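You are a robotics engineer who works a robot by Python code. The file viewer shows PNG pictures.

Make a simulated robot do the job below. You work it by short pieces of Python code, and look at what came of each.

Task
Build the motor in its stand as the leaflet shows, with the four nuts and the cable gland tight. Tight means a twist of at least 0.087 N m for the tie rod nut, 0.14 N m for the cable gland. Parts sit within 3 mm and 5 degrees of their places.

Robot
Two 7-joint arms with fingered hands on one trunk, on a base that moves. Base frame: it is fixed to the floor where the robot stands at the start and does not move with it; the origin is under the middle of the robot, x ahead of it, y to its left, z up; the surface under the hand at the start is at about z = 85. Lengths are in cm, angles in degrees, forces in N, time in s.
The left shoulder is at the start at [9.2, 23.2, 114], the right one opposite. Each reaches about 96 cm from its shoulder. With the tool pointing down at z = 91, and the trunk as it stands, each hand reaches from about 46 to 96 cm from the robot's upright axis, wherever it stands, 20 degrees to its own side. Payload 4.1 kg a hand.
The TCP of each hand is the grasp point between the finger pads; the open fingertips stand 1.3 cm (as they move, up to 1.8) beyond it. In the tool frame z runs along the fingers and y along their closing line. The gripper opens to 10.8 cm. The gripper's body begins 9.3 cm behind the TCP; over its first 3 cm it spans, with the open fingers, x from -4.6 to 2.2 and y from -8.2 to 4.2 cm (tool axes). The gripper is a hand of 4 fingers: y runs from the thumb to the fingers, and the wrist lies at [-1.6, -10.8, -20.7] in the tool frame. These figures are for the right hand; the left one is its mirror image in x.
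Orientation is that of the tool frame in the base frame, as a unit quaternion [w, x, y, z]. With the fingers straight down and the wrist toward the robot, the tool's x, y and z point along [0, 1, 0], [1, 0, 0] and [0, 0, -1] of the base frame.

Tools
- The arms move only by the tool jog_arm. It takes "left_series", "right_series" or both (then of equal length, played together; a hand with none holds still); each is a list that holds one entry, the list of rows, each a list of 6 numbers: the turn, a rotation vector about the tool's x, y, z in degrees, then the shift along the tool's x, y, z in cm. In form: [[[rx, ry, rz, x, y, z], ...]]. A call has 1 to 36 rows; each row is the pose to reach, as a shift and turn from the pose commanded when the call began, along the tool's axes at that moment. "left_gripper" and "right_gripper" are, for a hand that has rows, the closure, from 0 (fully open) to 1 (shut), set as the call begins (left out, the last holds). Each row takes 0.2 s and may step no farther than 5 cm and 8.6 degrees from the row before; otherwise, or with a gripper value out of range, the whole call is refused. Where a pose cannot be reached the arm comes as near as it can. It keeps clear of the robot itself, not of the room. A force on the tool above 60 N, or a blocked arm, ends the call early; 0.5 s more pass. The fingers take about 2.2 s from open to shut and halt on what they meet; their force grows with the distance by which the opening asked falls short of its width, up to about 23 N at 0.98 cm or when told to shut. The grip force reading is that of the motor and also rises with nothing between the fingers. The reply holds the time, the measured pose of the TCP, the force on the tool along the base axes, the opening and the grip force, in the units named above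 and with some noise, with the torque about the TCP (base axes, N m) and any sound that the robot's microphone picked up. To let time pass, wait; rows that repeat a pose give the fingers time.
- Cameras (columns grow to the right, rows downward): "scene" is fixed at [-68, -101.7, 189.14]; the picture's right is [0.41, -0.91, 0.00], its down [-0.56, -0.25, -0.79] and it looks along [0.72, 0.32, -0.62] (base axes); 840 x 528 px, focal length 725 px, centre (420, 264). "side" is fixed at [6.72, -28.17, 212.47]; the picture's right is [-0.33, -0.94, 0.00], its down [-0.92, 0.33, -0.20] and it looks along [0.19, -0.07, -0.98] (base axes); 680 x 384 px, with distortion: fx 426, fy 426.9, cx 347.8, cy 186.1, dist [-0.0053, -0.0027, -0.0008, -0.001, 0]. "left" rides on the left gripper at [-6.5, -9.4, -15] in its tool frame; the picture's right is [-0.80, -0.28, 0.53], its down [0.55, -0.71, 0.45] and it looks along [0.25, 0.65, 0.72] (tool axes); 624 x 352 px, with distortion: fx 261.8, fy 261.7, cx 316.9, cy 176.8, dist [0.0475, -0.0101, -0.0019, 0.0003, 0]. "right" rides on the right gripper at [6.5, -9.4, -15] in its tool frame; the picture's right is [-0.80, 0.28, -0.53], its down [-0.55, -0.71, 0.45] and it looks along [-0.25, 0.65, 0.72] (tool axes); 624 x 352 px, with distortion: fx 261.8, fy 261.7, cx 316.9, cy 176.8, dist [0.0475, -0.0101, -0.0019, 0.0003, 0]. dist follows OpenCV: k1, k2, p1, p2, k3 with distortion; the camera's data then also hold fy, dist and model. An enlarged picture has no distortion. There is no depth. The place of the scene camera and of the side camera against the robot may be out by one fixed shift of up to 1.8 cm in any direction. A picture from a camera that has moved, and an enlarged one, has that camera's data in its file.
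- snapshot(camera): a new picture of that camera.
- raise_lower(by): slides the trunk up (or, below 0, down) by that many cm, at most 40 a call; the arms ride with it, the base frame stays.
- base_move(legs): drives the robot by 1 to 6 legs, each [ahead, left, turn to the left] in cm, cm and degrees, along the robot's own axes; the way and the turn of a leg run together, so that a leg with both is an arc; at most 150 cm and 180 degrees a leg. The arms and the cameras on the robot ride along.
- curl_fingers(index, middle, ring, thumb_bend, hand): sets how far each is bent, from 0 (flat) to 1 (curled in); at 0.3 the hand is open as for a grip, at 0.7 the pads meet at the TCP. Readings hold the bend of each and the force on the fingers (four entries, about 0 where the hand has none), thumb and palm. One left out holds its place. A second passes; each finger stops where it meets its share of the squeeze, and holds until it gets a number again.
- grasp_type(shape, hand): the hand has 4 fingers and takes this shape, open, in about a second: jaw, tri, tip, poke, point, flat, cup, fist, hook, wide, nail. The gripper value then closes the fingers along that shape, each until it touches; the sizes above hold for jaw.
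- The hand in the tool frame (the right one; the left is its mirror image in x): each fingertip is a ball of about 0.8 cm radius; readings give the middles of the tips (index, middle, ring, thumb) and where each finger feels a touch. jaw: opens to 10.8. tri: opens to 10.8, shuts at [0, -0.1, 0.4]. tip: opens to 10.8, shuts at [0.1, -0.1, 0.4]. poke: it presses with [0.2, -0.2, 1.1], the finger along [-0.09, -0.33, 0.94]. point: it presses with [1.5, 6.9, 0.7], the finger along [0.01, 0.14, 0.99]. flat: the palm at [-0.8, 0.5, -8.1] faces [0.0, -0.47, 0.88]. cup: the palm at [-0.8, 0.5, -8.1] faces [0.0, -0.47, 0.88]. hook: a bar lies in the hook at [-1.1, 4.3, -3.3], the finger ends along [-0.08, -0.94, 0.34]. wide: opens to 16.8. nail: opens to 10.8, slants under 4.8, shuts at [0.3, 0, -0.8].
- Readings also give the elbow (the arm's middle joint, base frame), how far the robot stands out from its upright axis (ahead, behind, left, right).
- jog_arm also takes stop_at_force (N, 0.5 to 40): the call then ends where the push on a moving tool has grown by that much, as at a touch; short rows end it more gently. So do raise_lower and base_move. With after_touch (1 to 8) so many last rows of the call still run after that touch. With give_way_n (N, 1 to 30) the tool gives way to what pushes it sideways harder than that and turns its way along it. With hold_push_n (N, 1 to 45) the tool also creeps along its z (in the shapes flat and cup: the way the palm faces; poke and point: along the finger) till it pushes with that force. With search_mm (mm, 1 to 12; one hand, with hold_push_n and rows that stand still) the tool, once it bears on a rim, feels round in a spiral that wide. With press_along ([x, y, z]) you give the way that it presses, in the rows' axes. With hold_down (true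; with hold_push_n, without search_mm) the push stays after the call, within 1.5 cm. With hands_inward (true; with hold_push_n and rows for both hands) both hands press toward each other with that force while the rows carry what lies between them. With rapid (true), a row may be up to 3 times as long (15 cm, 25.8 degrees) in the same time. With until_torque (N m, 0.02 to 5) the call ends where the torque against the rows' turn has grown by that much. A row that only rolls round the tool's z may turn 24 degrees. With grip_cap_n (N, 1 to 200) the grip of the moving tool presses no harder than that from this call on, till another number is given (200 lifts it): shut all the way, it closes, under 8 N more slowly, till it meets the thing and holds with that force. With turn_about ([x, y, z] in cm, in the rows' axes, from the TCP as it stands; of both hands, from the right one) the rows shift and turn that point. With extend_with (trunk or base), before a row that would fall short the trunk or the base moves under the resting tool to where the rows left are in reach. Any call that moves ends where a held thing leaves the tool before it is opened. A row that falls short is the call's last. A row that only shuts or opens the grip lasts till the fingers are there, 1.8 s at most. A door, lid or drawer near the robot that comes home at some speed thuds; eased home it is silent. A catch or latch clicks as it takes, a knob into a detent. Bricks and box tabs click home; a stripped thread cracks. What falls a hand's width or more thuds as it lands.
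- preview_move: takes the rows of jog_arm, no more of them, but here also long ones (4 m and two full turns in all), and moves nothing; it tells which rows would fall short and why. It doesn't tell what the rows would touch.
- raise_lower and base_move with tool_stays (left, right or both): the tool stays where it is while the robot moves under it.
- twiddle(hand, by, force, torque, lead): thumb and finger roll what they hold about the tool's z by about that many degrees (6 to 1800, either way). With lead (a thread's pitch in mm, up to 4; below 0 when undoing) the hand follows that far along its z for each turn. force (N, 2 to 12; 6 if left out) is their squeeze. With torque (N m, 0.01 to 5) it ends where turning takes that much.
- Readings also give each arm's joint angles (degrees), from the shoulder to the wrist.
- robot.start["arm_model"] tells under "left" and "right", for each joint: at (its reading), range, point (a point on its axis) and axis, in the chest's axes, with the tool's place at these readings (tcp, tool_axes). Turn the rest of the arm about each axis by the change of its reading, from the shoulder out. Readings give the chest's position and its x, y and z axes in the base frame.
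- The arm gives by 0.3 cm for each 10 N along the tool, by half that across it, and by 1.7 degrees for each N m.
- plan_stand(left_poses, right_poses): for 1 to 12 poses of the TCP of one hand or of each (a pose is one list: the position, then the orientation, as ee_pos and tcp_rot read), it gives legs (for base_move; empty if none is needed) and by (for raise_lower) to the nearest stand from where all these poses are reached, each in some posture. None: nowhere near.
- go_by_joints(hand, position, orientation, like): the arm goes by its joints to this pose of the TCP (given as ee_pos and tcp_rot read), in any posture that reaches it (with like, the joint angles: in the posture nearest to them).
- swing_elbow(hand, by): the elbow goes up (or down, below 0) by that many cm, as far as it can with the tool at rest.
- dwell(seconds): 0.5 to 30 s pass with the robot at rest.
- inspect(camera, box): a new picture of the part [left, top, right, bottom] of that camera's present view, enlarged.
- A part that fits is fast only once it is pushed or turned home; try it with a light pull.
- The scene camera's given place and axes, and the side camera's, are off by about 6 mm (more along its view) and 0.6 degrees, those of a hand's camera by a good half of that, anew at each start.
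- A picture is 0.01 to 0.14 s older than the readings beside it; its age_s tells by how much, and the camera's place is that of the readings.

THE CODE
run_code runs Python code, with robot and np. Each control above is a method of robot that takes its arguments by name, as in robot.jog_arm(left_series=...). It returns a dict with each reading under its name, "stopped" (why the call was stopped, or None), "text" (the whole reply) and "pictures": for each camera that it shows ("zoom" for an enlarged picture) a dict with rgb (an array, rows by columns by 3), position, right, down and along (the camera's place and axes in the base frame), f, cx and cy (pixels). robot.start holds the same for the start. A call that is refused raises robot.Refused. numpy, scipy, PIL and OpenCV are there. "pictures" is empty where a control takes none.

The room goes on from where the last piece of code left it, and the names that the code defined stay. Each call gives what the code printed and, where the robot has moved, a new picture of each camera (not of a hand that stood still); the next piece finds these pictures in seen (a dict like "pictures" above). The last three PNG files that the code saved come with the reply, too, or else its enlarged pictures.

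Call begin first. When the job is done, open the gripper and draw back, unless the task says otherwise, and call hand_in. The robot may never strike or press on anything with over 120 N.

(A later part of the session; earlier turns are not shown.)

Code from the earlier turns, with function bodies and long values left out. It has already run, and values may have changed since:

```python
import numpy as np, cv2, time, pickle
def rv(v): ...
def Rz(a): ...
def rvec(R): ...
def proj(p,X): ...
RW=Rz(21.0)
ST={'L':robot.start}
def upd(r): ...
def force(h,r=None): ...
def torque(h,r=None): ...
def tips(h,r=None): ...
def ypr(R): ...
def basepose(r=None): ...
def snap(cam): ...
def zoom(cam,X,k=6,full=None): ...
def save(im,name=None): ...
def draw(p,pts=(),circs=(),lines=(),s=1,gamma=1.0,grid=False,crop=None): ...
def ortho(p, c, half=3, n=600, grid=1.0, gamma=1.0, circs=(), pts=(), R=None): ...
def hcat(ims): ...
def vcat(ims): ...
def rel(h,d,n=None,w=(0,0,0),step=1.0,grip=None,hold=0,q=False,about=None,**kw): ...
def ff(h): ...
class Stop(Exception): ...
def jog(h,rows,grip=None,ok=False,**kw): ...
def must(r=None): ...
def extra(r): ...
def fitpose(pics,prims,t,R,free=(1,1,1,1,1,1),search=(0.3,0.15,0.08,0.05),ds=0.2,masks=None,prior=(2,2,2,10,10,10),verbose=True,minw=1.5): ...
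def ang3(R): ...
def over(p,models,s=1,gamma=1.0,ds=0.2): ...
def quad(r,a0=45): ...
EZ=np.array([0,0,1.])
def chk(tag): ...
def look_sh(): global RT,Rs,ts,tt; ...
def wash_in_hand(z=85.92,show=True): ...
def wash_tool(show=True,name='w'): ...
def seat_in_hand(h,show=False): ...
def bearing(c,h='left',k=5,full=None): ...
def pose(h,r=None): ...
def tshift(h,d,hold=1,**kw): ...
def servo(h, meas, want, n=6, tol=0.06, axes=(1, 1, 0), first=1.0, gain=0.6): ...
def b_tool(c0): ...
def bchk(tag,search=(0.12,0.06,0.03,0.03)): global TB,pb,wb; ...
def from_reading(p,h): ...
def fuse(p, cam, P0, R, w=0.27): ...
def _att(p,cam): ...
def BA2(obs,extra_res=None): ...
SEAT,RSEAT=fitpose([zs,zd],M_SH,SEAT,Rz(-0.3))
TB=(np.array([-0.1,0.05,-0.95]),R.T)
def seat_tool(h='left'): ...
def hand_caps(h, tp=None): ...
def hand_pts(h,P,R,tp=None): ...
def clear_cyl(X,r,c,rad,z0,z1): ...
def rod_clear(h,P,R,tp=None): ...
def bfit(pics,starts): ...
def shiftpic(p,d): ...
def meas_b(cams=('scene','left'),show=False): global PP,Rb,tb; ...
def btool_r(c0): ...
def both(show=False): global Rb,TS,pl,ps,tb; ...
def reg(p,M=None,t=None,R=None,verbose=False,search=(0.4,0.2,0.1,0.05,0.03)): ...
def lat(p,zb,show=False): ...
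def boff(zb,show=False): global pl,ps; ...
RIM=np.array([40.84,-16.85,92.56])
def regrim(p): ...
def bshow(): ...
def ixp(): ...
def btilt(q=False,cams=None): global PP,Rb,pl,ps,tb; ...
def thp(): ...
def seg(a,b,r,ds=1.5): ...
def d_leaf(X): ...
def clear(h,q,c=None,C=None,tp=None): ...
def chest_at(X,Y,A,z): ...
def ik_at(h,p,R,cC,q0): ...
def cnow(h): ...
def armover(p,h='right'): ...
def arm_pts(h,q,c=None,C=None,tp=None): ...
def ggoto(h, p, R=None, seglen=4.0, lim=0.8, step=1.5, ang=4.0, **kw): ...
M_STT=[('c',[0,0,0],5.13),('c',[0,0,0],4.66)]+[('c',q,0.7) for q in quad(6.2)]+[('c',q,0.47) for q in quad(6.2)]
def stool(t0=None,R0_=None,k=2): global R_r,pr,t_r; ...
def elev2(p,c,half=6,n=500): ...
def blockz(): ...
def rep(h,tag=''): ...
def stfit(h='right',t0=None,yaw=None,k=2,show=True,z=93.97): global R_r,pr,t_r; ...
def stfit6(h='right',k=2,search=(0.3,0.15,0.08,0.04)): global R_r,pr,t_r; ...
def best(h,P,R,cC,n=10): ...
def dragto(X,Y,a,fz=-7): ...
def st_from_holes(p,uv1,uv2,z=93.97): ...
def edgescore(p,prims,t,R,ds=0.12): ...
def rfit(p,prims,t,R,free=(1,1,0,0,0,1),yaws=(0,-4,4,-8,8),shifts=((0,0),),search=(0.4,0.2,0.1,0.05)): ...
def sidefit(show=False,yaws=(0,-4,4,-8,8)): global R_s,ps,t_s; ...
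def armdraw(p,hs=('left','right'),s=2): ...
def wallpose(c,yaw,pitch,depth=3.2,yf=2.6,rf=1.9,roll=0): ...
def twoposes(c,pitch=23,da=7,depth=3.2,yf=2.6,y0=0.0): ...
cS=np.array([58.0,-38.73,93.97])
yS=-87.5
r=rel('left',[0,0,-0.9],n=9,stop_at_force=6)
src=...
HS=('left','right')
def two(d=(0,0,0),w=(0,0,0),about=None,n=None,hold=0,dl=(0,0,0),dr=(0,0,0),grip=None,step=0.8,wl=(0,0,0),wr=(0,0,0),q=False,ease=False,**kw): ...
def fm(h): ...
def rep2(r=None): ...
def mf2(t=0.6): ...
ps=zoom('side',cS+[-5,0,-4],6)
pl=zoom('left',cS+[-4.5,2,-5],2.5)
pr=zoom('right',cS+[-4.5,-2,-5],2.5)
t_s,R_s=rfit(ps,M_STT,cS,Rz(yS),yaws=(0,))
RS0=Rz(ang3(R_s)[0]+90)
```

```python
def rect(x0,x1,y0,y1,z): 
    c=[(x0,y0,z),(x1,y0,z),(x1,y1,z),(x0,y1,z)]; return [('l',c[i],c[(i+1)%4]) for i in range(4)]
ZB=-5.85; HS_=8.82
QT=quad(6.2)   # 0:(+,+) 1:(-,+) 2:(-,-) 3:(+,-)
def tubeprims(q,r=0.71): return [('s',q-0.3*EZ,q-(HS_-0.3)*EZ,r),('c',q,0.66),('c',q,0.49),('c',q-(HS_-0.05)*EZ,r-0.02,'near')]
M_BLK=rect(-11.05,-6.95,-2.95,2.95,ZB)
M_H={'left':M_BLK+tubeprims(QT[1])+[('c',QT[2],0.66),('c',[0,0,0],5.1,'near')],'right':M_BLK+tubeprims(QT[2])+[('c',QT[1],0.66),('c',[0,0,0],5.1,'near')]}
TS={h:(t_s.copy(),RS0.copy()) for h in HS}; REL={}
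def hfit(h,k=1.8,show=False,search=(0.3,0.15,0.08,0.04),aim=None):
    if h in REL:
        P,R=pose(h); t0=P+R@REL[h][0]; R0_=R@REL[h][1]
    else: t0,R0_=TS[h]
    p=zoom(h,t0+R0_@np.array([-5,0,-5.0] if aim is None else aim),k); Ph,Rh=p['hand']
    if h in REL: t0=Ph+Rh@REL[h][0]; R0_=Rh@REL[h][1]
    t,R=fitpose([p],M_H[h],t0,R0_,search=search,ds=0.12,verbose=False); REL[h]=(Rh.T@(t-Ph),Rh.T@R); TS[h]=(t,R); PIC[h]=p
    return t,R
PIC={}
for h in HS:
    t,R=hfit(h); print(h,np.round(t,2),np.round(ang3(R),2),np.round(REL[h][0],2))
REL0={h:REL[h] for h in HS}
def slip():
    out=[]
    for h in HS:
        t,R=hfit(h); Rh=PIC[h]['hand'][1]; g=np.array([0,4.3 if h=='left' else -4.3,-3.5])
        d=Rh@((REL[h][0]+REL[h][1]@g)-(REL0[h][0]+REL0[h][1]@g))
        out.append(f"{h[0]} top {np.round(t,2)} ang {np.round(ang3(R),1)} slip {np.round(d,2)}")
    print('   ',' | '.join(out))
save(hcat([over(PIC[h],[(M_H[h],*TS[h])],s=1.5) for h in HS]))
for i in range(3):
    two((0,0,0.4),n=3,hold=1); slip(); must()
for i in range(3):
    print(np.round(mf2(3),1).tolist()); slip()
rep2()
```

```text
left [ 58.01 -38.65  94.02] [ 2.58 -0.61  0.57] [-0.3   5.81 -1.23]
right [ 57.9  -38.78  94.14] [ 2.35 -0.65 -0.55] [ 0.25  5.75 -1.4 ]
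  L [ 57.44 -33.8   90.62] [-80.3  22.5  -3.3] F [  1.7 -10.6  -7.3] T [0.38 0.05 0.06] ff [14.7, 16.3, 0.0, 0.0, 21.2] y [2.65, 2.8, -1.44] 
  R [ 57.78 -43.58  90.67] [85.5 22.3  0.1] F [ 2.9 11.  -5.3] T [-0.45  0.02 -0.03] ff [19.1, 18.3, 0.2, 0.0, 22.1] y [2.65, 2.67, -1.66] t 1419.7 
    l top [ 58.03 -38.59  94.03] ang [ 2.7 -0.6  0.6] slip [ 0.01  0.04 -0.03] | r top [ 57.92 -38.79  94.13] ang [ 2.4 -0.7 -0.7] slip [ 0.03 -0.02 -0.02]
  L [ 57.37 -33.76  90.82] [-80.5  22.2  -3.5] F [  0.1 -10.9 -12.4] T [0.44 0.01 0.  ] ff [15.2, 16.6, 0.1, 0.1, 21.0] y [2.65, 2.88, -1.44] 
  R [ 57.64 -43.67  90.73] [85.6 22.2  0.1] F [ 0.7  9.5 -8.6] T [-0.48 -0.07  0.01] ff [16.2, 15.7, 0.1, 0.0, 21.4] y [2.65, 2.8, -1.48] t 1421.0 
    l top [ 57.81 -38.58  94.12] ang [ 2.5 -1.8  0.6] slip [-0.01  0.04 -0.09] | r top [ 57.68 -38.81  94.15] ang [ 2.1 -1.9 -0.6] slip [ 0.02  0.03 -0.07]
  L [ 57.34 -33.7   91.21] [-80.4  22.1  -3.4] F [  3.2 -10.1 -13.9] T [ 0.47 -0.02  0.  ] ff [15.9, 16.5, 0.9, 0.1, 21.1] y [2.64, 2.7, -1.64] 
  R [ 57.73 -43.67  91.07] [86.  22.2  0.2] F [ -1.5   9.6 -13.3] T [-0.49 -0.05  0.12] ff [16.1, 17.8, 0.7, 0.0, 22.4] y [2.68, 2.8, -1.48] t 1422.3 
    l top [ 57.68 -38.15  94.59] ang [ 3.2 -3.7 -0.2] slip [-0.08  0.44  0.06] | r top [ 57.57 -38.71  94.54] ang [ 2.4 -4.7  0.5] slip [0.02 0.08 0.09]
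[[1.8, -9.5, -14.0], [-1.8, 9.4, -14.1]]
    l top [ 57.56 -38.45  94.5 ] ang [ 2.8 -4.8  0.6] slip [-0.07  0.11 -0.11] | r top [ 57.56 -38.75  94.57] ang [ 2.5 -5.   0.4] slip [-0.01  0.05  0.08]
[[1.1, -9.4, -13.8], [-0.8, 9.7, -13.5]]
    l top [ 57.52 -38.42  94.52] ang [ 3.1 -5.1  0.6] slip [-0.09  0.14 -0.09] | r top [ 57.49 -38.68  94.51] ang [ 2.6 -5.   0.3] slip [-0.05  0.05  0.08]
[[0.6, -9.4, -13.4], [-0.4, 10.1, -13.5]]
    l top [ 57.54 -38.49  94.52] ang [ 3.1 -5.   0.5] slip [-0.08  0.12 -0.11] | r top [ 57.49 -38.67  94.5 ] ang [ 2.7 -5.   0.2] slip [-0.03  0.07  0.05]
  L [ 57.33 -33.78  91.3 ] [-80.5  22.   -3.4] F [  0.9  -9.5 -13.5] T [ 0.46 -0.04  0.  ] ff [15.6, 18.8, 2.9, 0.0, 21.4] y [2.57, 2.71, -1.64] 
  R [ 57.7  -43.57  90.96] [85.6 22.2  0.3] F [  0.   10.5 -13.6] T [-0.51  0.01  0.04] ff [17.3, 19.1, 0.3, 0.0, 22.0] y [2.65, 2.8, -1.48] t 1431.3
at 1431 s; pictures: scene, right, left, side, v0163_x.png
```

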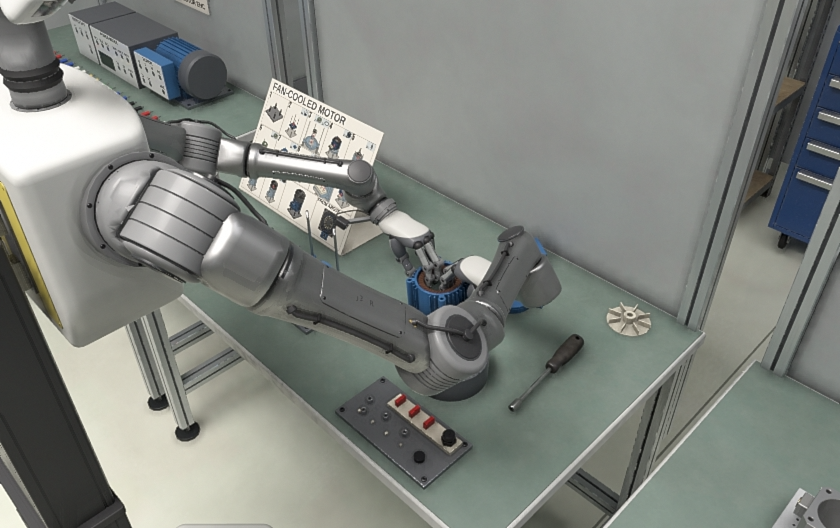

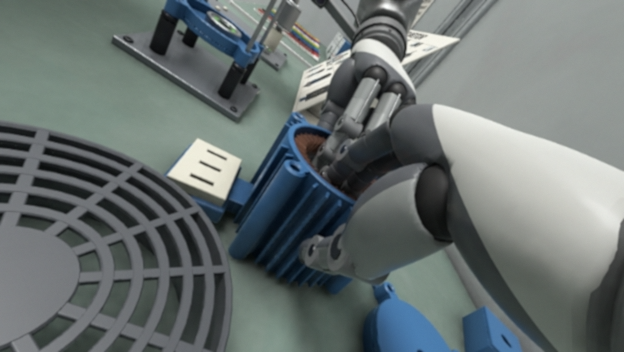

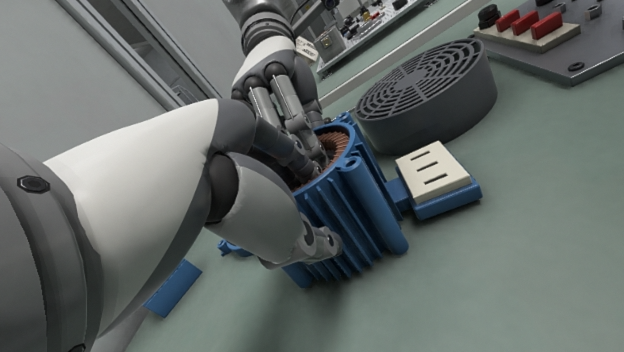

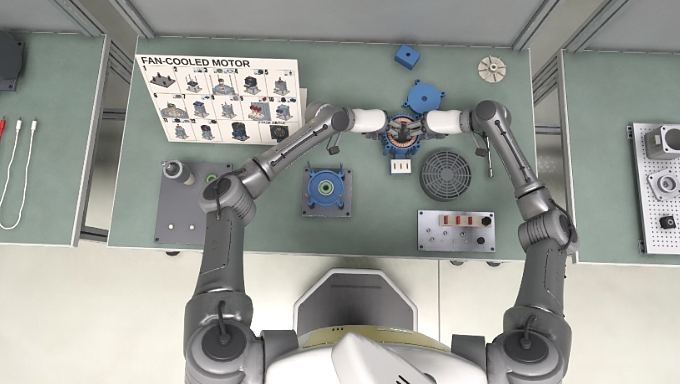

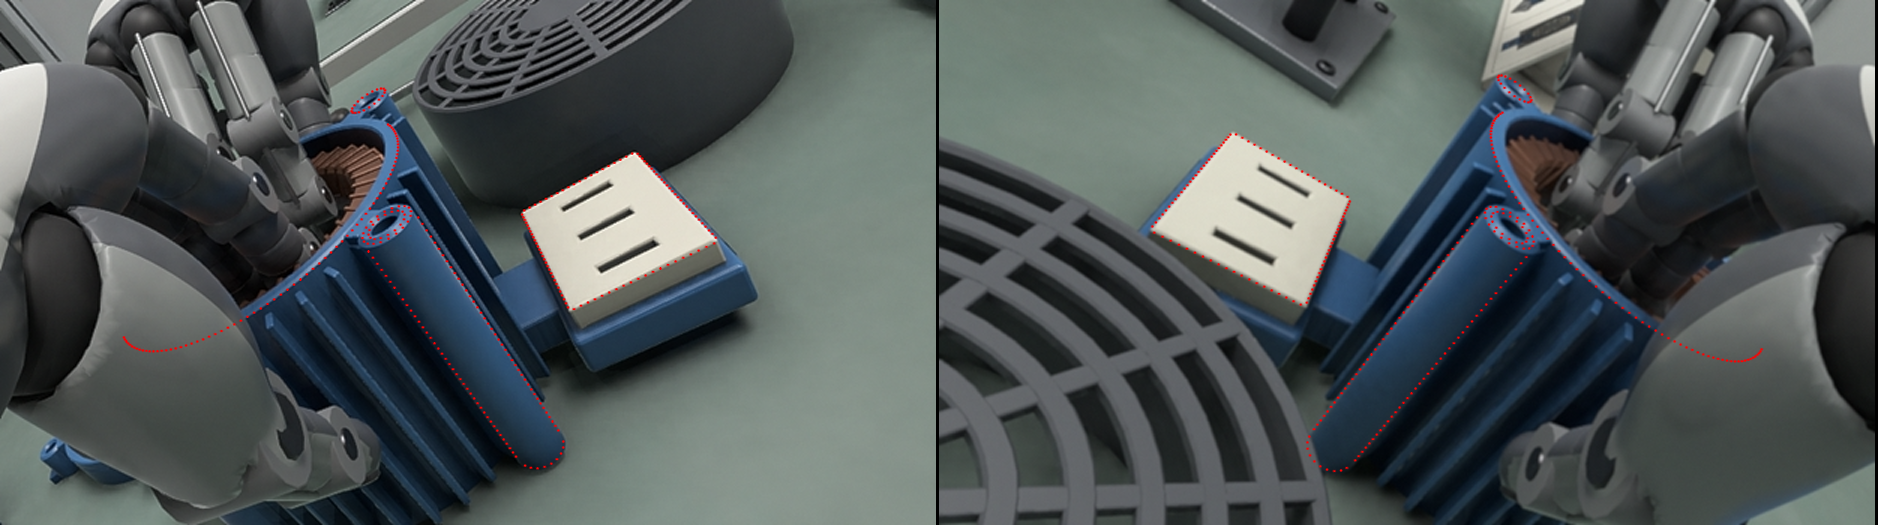

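```python
two((0,0,0.8),n=4,hold=1); slip(); must()
print(np.round(mf2(2),1).tolist()); slip()
tl=np.mean([ang3(TS[h][1])[1] for h in HS])+0.6
two((0,0,0.0),w=(0,-tl,0),n=5,hold=1); slip(); must()
for i in range(3):
    print(np.round(mf2(3),1).tolist()); slip()
rep2(); cnow('left')
```

```text
L [ 57.33 -33.71  91.94] [-80.5  22.   -3.4] F [  1.1  -9.2 -14.2] T [ 0.49 -0.06 -0.02] ff [16.6, 16.3, 0.2, 0.0, 21.3] y [2.75, 2.83, -1.51] 
  R [ 57.78 -43.63  91.79] [85.7 22.2  0.1] F [ -0.8   8.7 -13.7] T [-0.49 -0.07  0.11] ff [16.2, 16.7, 0.5, 0.0, 21.6] y [2.74, 2.83, -1.43] t 1432.8 
    l top [ 57.53 -38.46  95.25] ang [ 3.  -6.   0.5] slip [-0.08  0.11 -0.09] | r top [ 57.53 -38.72  95.26] ang [ 2.2 -6.1  0.4] slip [0.   0.05 0.08]
[[1.1, -9.1, -14.4], [-1.1, 9.0, -13.9]]
    l top [ 57.54 -38.49  95.23] ang [ 2.9 -6.   0.4] slip [-0.07  0.08 -0.11] | r top [ 57.55 -38.74  95.21] ang [ 2.2 -5.9 -0. ] slip [ 0.01  0.06 -0.01]
  L [ 57.41 -33.58  92.05] [-78.8  21.   -8.8] F [  0.9  -9.1 -14.7] T [ 0.48 -0.02 -0.07] ff [16.2, 16.6, 0.2, 0.0, 22.3] y [2.75, 2.86, -1.38] 
  R [ 57.78 -43.67  91.8 ] [83.6 21.7  5.6] F [ -1.3   8.1 -12.1] T [-0.45 -0.11  0.13] ff [15.8, 16.9, 1.1, 0.0, 21.4] y [2.74, 2.83, -1.43] t 1436.7 
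    l top [ 57.87 -38.45  95.22] ang [ 2.9 -1.6 -0.1] slip [-0.04  0.03 -0.16] | r top [ 57.83 -38.83  95.3 ] ang [ 2. -2.  0.] slip [0.03 0.03 0.05]
[[1.2, -9.6, -14.8], [-1.2, 9.4, -13.7]]
    l top [ 57.78 -38.5   95.14] ang [ 3.  -2.2 -0. ] slip [-0.03  0.01 -0.17] | r top [ 57.74 -38.8   95.27] ang [ 2.3 -2.5  0.1] slip [0.02 0.05 0.03]
[[1.3, -9.4, -14.7], [-1.0, 9.6, -13.7]]
    l top [ 57.76 -38.47  95.14] ang [ 3.  -2.4 -0. ] slip [-0.04  0.03 -0.16] | r top [ 57.72 -38.79  95.26] ang [ 2.4 -2.7  0. ] slip [0.02 0.07 0.02]
[[0.9, -10.0, -14.6], [-0.9, 10.0, -13.8]]
    l top [ 57.75 -38.5   95.13] ang [ 3.2 -2.6 -0. ] slip [-0.01  0.03 -0.18] | r top [ 57.69 -38.82  95.29] ang [ 2.6 -2.9 -0.1] slip [-0.01  0.04  0.03]
  L [ 57.26 -33.67  92.  ] [-78.7  21.   -8.7] F [  0.3 -10.7 -14.2] T [ 0.5  -0.03 -0.12] ff [17.5, 17.7, 0.8, 0.0, 21.6] y [2.75, 2.92, -1.38] 
  R [ 57.79 -43.66  91.8 ] [83.5 21.8  5.8] F [ -0.5   9.8 -13.6] T [-0.47 -0.05  0.07] ff [18.2, 19.0, 1.0, 0.0, 21.8] y [2.68, 2.83, -1.43] t 1445.7 
left {'leafA': 4.2, 'leafH': 5.2, 'wall': 27.6, 'table': 10.8, 'motor': 5.4, 'rotor': 19.6} elb [ 31.5   3.2 118.8]
at 1446 s; pictures: scene, right, left, side, 3412_zoom.png, 3415_zoom.png, 3417_zoom.png
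```

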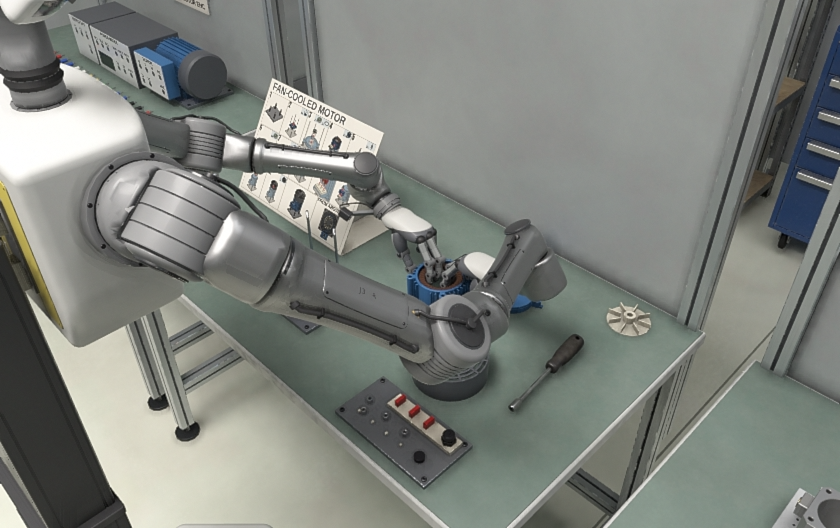

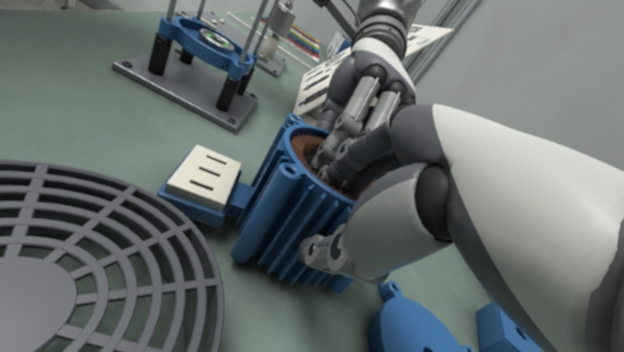

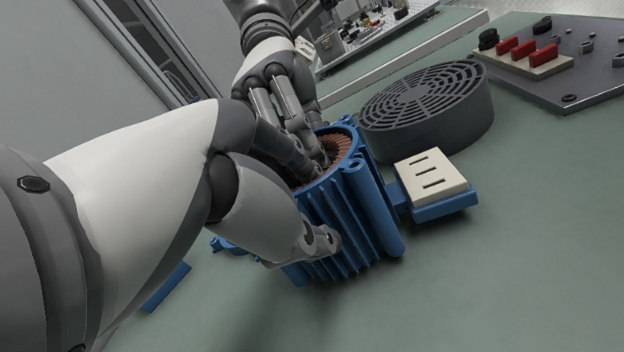

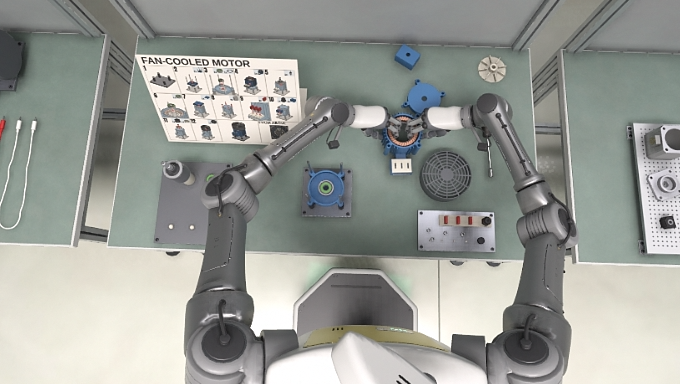

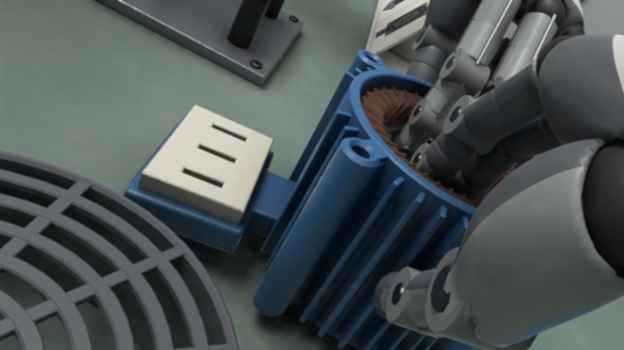

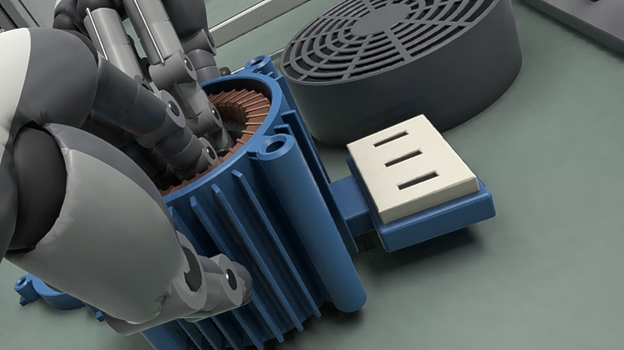

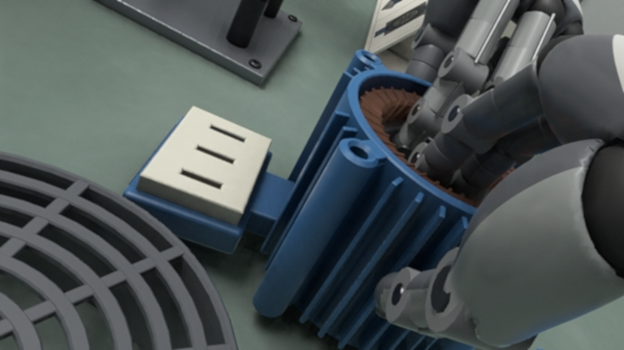

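```python
def pullreg(target=11.0):
    f=(force('right')[1]-force('left')[1])/2; e=np.clip((target-f)/25*0.5,-0.15,0.15); return dict(dl=np.array([0,e,0]),dr=np.array([0,-e,0]))
def gripok():
    L=ST['L']
    for h in HS:
        f=L[h+'_finger forces']
        if f[0]+f[1]<24 or f[4]<14 or force(h)[2]>-9: print('grip weak',h,f,force(h)); raise Stop('grip')
two(w=(0,2.0,0),n=3,q=True,**pullreg()); must()
for i in range(5):
    two((0,0,4.0),n=7,ease=True,**pullreg()); must(); slip(); gripok()
cnow('left'); cnow('right')
```

```text
L [ 57.22 -33.53  95.91] [-78.   20.6 -11.2] F [  0.2  -9.7 -14.7] T [ 0.49 -0.09 -0.18] ff [16.7, 17.8, 0.8, 0.1, 21.4] y [2.75, 2.92, -1.38] 
  R [ 57.57 -43.78  95.83] [82.8 21.2  8. ] F [  0.6  10.1 -13.6] T [-0.47 -0.03  0.06] ff [16.3, 18.2, 2.5, 0.0, 20.4] y [2.83, 2.83, -1.43] t 1448.7 
    l top [ 57.74 -38.41  99.01] ang [ 2.6 -1.   0.2] slip [-0.    0.05 -0.21] | r top [ 57.62 -38.83  99.21] ang [ 2.  -1.7  0.1] slip [0.01 0.08 0.01]
  L [ 57.26 -33.58  99.98] [-78.   20.7 -11.2] F [  0.4 -12.1 -13.8] T [ 0.45 -0.08 -0.14] ff [17.6, 17.7, 1.2, 0.0, 20.9] y [2.77, 2.92, -1.38] 
  R [ 57.62 -43.92  99.82] [83.2 21.2  8.1] F [ -1.6  12.  -14.5] T [-0.55 -0.06  0.14] ff [17.5, 17.9, 1.0, 0.0, 21.2] y [2.91, 2.96, -1.3] t 1450.6 
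    l top [ 57.8  -38.5  103.05] ang [ 2.5 -1.2  0.4] slip [ 0.02 -0.04 -0.24] | r top [ 57.65 -38.98 103.17] ang [ 1.6 -1.6 -1. ] slip [ 0.    0.12 -0.15]
  L [ 57.21 -33.56 103.87] [-78.   20.6 -11.2] F [ -0.4 -13.8 -13.9] T [ 0.48 -0.05 -0.18] ff [17.9, 18.5, 1.0, 0.0, 21.0] y [2.77, 3.06, -1.34] 
  R [ 57.58 -44.01 103.84] [83.2 21.2  8.1] F [ -0.1  13.4 -13.9] T [-0.54 -0.06  0.14] ff [18.2, 18.0, 0.7, 0.0, 20.6] y [2.91, 3.1, -1.24] t 1452.5 
    l top [ 57.73 -38.55 106.94] ang [ 2.3 -1.5  0.4] slip [ 0.03 -0.1  -0.26] | r top [ 57.68 -39.   107.2 ] ang [ 1.3 -1.8 -0.9] slip [ 0.01  0.18 -0.14]
  L [ 57.26 -33.57 107.98] [-77.6  20.6 -11.1] F [  0.3 -11.8 -14. ] T [ 0.46 -0.   -0.08] ff [18.5, 17.7, 1.8, 0.0, 21.5] y [2.77, 3.06, -1.34] 
  R [ 57.6  -43.87 107.77] [83.2 21.1  8. ] F [ -0.9  11.  -14.8] T [-0.49 -0.03  0.21] ff [16.8, 18.2, 0.4, 0.1, 21.7] y [2.91, 3.1, -1.24] t 1454.5 
    l top [ 57.79 -38.52 111.04] ang [ 2.8 -1.9  0.3] slip [ 0.04 -0.09 -0.25] | r top [ 57.65 -38.93 111.1 ] ang [ 1.5 -2.1 -0.7] slip [-0.    0.14 -0.13]
  L [ 57.22 -33.5  112.06] [-78.1  20.6 -11.3] F [  0.7 -14.5 -14.9] T [ 0.52 -0.02 -0.14] ff [18.6, 18.7, 1.1, 0.1, 20.7] y [2.77, 3.06, -1.15] 
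  R [ 57.58 -43.96 111.75] [83.1 21.2  8.2] F [ -0.6  14.7 -14.5] T [-0.51 -0.04  0.18] ff [18.1, 18.5, 0.5, 0.0, 20.7] y [3.04, 3.1, -1.24] t 1456.4 
    l top [ 57.73 -38.57 115.09] ang [ 2.4 -1.9  0.3] slip [ 0.06 -0.13 -0.26] | r top [ 57.64 -38.95 115.07] ang [ 1.2 -2.1 -0.6] slip [-0.01  0.21 -0.15]
left {'leafA': 13.8, 'leafH': 14.9, 'wall': 26.5, 'table': 30.6, 'motor': 18.3, 'rotor': 20.4} elb [ 34.7   9.8 128.9]
right {'leafA': 45.6, 'leafH': 32.0, 'wall': 25.9, 'table': 28.3, 'motor': 37.8, 'rotor': 78.5} elb [ 27.4 -74.7 125.5]
at 1456 s; pictures: scene, right, left, side, 3439_zoom.png, 3442_zoom.png, 3444_zoom.png
```

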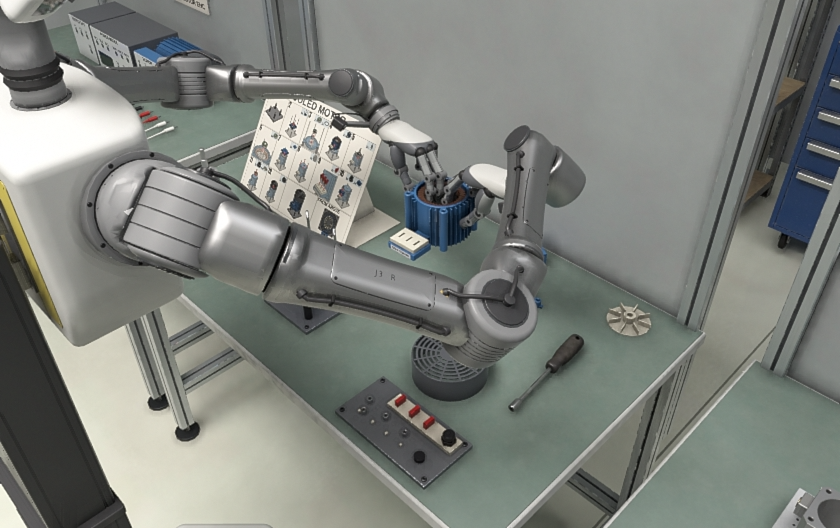

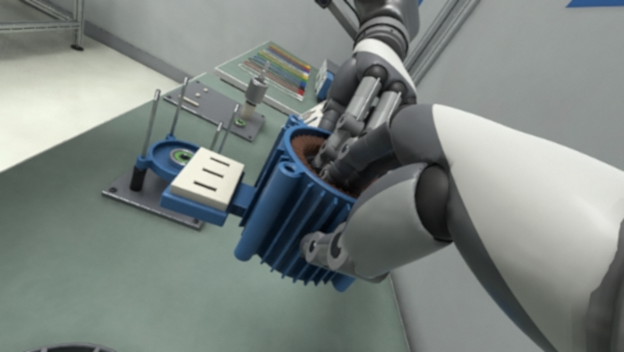

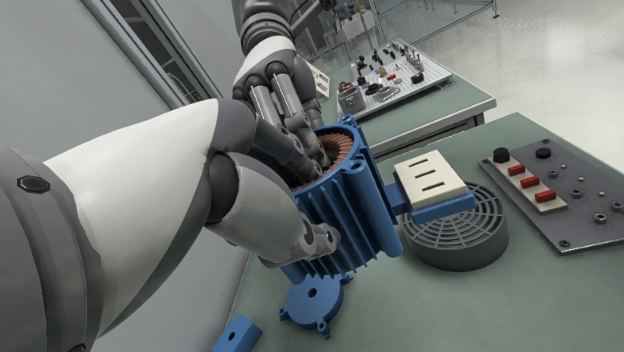

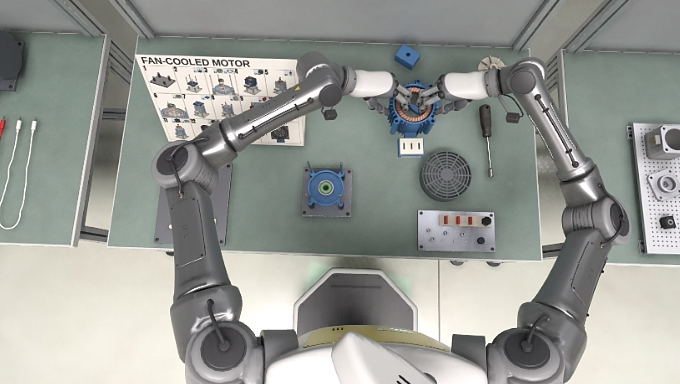

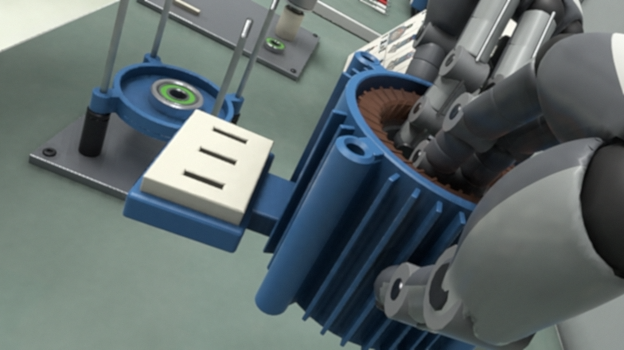

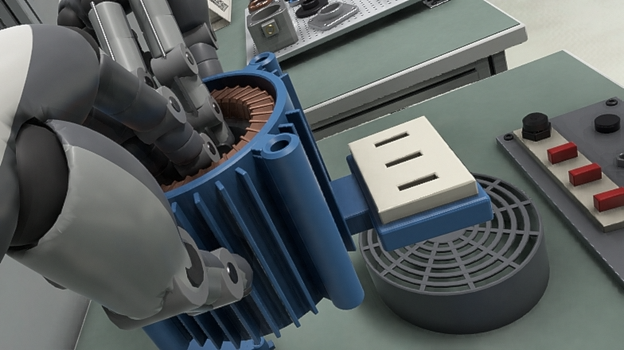

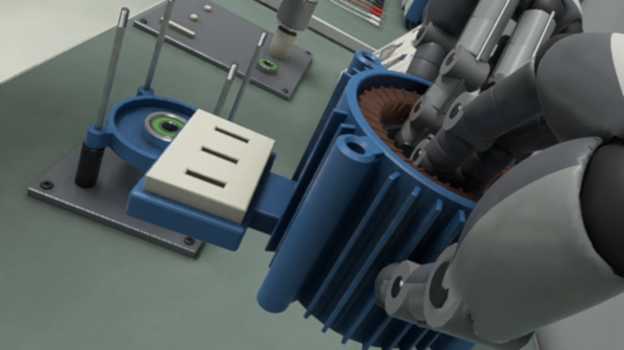

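```python
two((0,0,0.7),w=(0,1.0,0),n=3,q=True,**pullreg()); must()
c=np.mean([TS[h][0] for h in HS],0); d=Rz(-basepose()[2])@(RIM-c); print(d)
r=upd(robot.base_move(legs=[[float(d[0]),float(d[1]),0.0]],stop_at_force=25)); print(basepose(),r['stopped'],extra(r)[:0]); rep2(); slip(); gripok()
```

```text
[-16.881  21.879 -22.52 ]
[-24.403  -5.993  -0.1  ] None 
  L [ 39.89 -11.44 112.56] [-77.6  20.5 -11.9] F [  0.9 -12.5 -13.9] T [ 0.49 -0.05 -0.12] ff [18.2, 18.2, 1.6, 0.2, 21.1] y [2.77, 3.06, -1.15] 
  R [ 40.31 -21.85 112.46] [82.7 21.2  9. ] F [ -1.1  11.8 -15. ] T [-0.52 -0.07  0.21] ff [17.5, 18.4, 0.4, 0.0, 21.8] y [3.04, 3.1, -1.24] t 1464.3 
    l top [ 40.46 -16.44 115.65] ang [ 2.5 -1.5  0.6] slip [ 0.07 -0.16 -0.29] | r top [ 40.42 -16.87 115.79] ang [ 0.9 -2.1 -0.5] slip [-0.01  0.15 -0.14]
at 1464 s; pictures: scene, right, left, side, 3449_zoom.png, 3451_zoom.png
```

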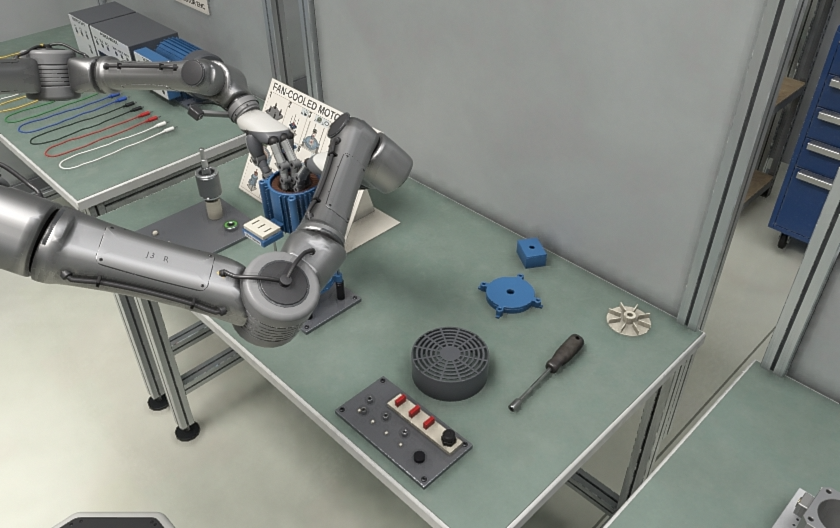

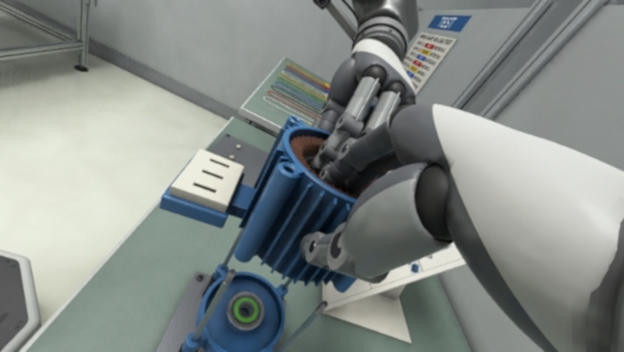

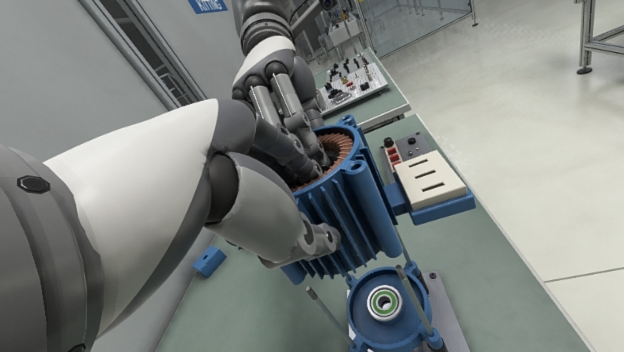

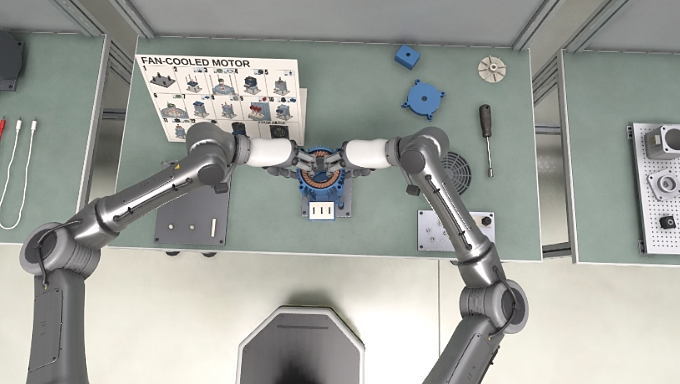

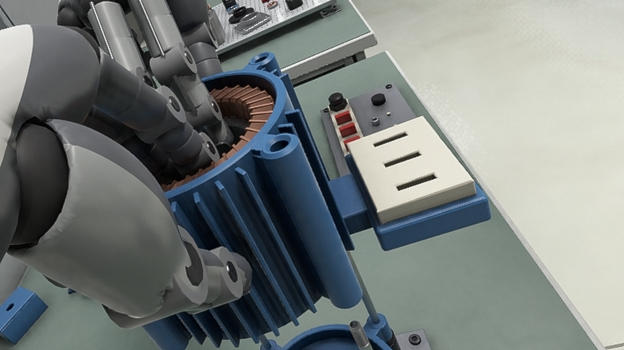

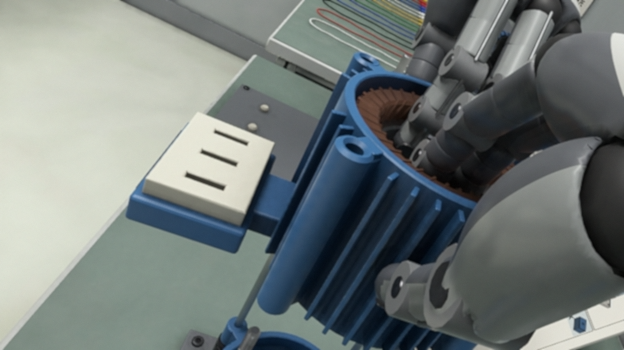

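```python
ZTIP=104.62
RODS=[SEAT*[1,1,0]+Rz(-0.4)@q for q in QT]
M_ROD=[('s',q+0.6*EZ,q+11.7*EZ,0.29) for q in QT]+[('c',[0,0,0],2.25),('c',[0,0,0],5.13),('c',[0,0,0],4.65)]
M_H2={'left':M_H['left']+[('s',QT[0]-6.3*EZ,QT[0]-8.5*EZ,0.71),('c',QT[0]-8.77*EZ,0.69,'near')],'right':M_H['right']+[('s',QT[3]-6.3*EZ,QT[3]-8.5*EZ,0.71),('c',QT[3]-8.77*EZ,0.69,'near')]}
def both(h,show=True):
    P,R=pose(h); t0=P+R@REL[h][0]; R0_=R@REL[h][1]
    u=proj(snap(h),t0+R0_@np.array([-2.5,2 if h=='left' else -2,-7.5]))
    p=zoom(h,(u[0],u[1]),1.45); Ph,Rh=p['hand']; t0=Ph+Rh@REL[h][0]; R0_=Rh@REL[h][1]
    t,R=fitpose([p],M_H2[h],t0,R0_,search=(0.25,0.12,0.07,0.04),ds=0.1,verbose=False); REL[h]=(Rh.T@(t-Ph),Rh.T@R)
    tb,Rb=fitpose([p],M_ROD,SEAT,Rz(-0.4),search=(0.5,0.25,0.12,0.07,0.04),ds=0.1,prior=(.4,.4,.4,.6,.6,.6),verbose=False)
    PIC[h]=p; TS[h]=(t,R); TB[h]=(tb,Rb)
    b=Rb.T@(t-HS_*R@EZ-tb); a=ang3(Rb.T@R)
    print(h,'bottom rel',np.round(b,2),'ang',np.round(a,2),'stand',np.round(tb-SEAT,2),np.round(ang3(Rb),2))
    return b,a
TB={}
for h in HS: both(h)
save(hcat([over(PIC[h],[(M_H2[h],*TS[h]),(M_ROD,*TB[h])],s=1.5,ds=0.3) for h in HS]))
Z_={}
for h,i,j in (('left',1,0),('right',2,3)):
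    Z_[h]=[zoom(h,RODS[k]+EZ*(ZTIP+1),5) for k in (i,j)]
save(vcat([hcat([z['rgb'] for z in Z_[h]]) for h in HS]))
```

```text
left bottom rel [-0.11  0.25 13.88] ang [ 2.46 -1.46  1.18] stand [-0.06  0.21  0.25] [-0.02  0.22 -0.7 ]
right bottom rel [ 0.02  0.31 13.98] ang [ 1.65 -1.18 -0.75] stand [-0.08 -0.08  0.22] [ 0.06 -0.14  0.32]
at 1464 s; pictures: v0164_x.png, v0165_x.png
```

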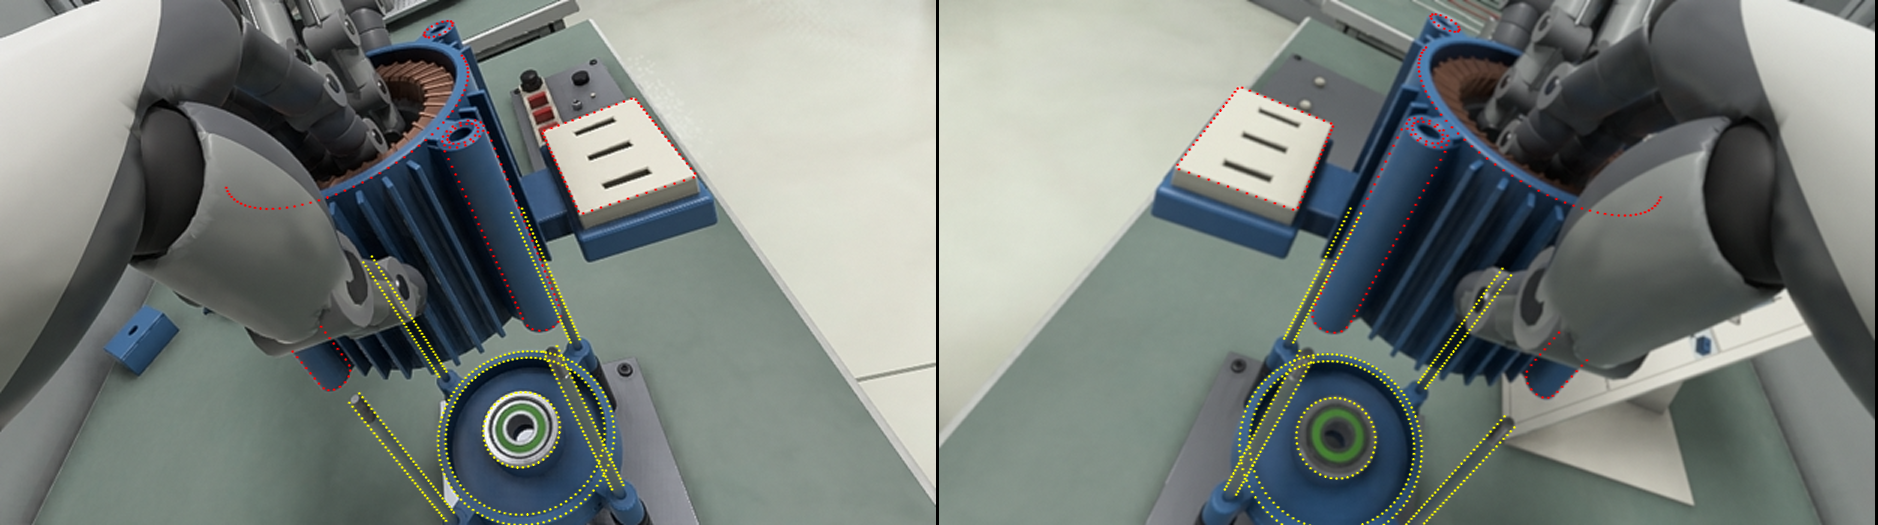

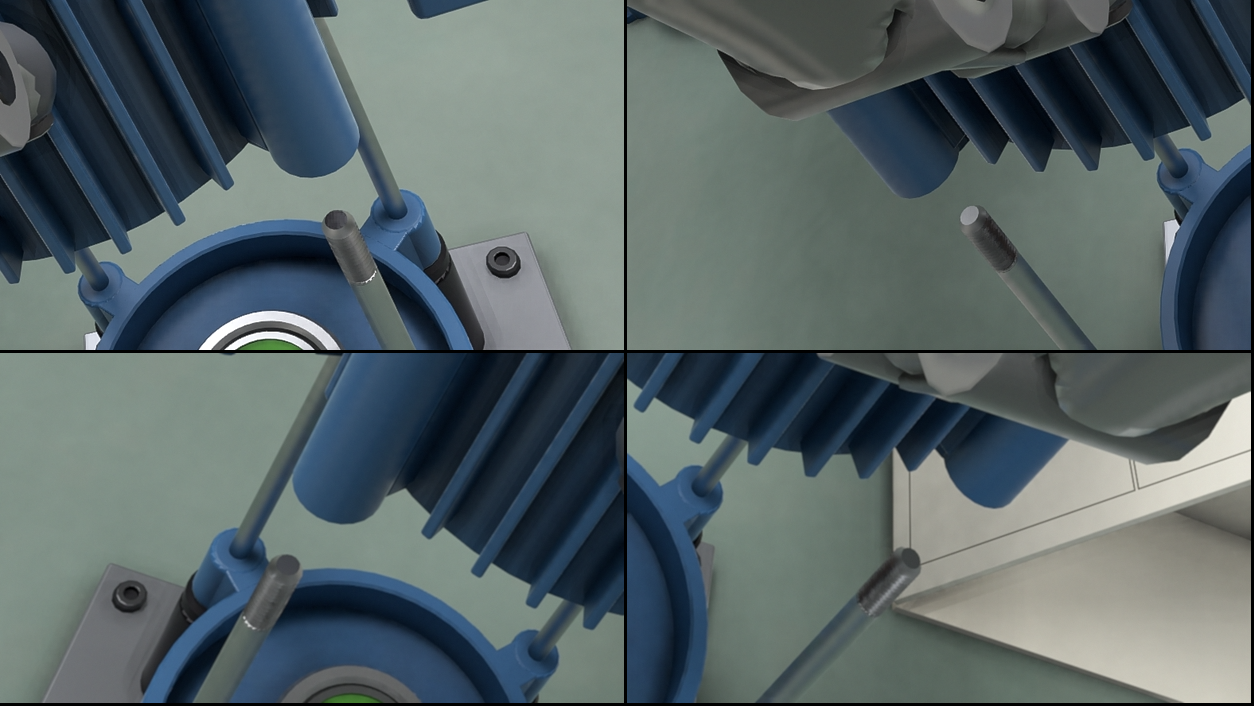

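```python
def align(dz=0.0,g=1.0,tb=-0.3):
    m=[both(h) for h in HS]; b=np.mean([x[0] for x in m],0); a=np.mean([x[1] for x in m],0)
    ctr=SEAT+b
    w=np.array([a[2],-(a[1]-tb),-a[0]])*g; d=np.array([-b[0]*g,-b[1]*g,dz])
    print(' move',np.round(d,2),np.round(w,2))
    two(d,w=w,about=ctr,n=4,hold=1,q=True,**pullreg()); must()
align(-1.15); gripok()
for h in HS: both(h)
rep2()
for h,i,j in (('left',1,0),('right',2,3)):
    Z_[h]=[zoom(h,RODS[k]+EZ*(ZTIP+0.3),6) for k in (i,j)]
save(vcat([hcat([z['rgb'] for z in Z_[h]]) for h in HS]))
```

```text
left bottom rel [-0.13  0.29 13.86] ang [ 2.47 -1.58  1.31] stand [-0.07  0.22  0.28] [ 0.02  0.34 -0.86]
right bottom rel [ 0.01  0.31 13.95] ang [ 1.95 -0.82 -0.78] stand [-0.08 -0.08  0.23] [ 0.08 -0.14  0.34]
 move [ 0.06 -0.3  -1.15] [ 0.27  0.9  -2.21]
left bottom rel [-0.04 -0.33 11.82] ang [ 1.53 -0.33  0.79] stand [-0.05  0.24  0.41] [-1.47 -0.34 -0.34]
right bottom rel [-0.17  0.01 12.01] ang [-0.19  0.06 -0.99] stand [-0.17 -0.2   0.18] [ 0.02 -0.04  0.37]
  L [ 40.11 -11.88 110.79] [-79.6  19.2 -12.6] F [ -0.1  -4.8 -13.3] T [ 0.4  -0.07 -0.04] ff [16.5, 16.0, 2.4, 0.0, 23.4] y [2.77, 2.9, -1.31] 
  R [ 40.   -22.14 110.57] [80.4 20.2 10.3] F [ -0.3   4.3 -15.6] T [-0.47 -0.04  0.09] ff [15.2, 15.2, 1.1, 0.2, 23.1] y [2.72, 2.97, -1.31] t 1465.8
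at 1466 s; pictures: scene, right, left, side, v0166_x.png
```

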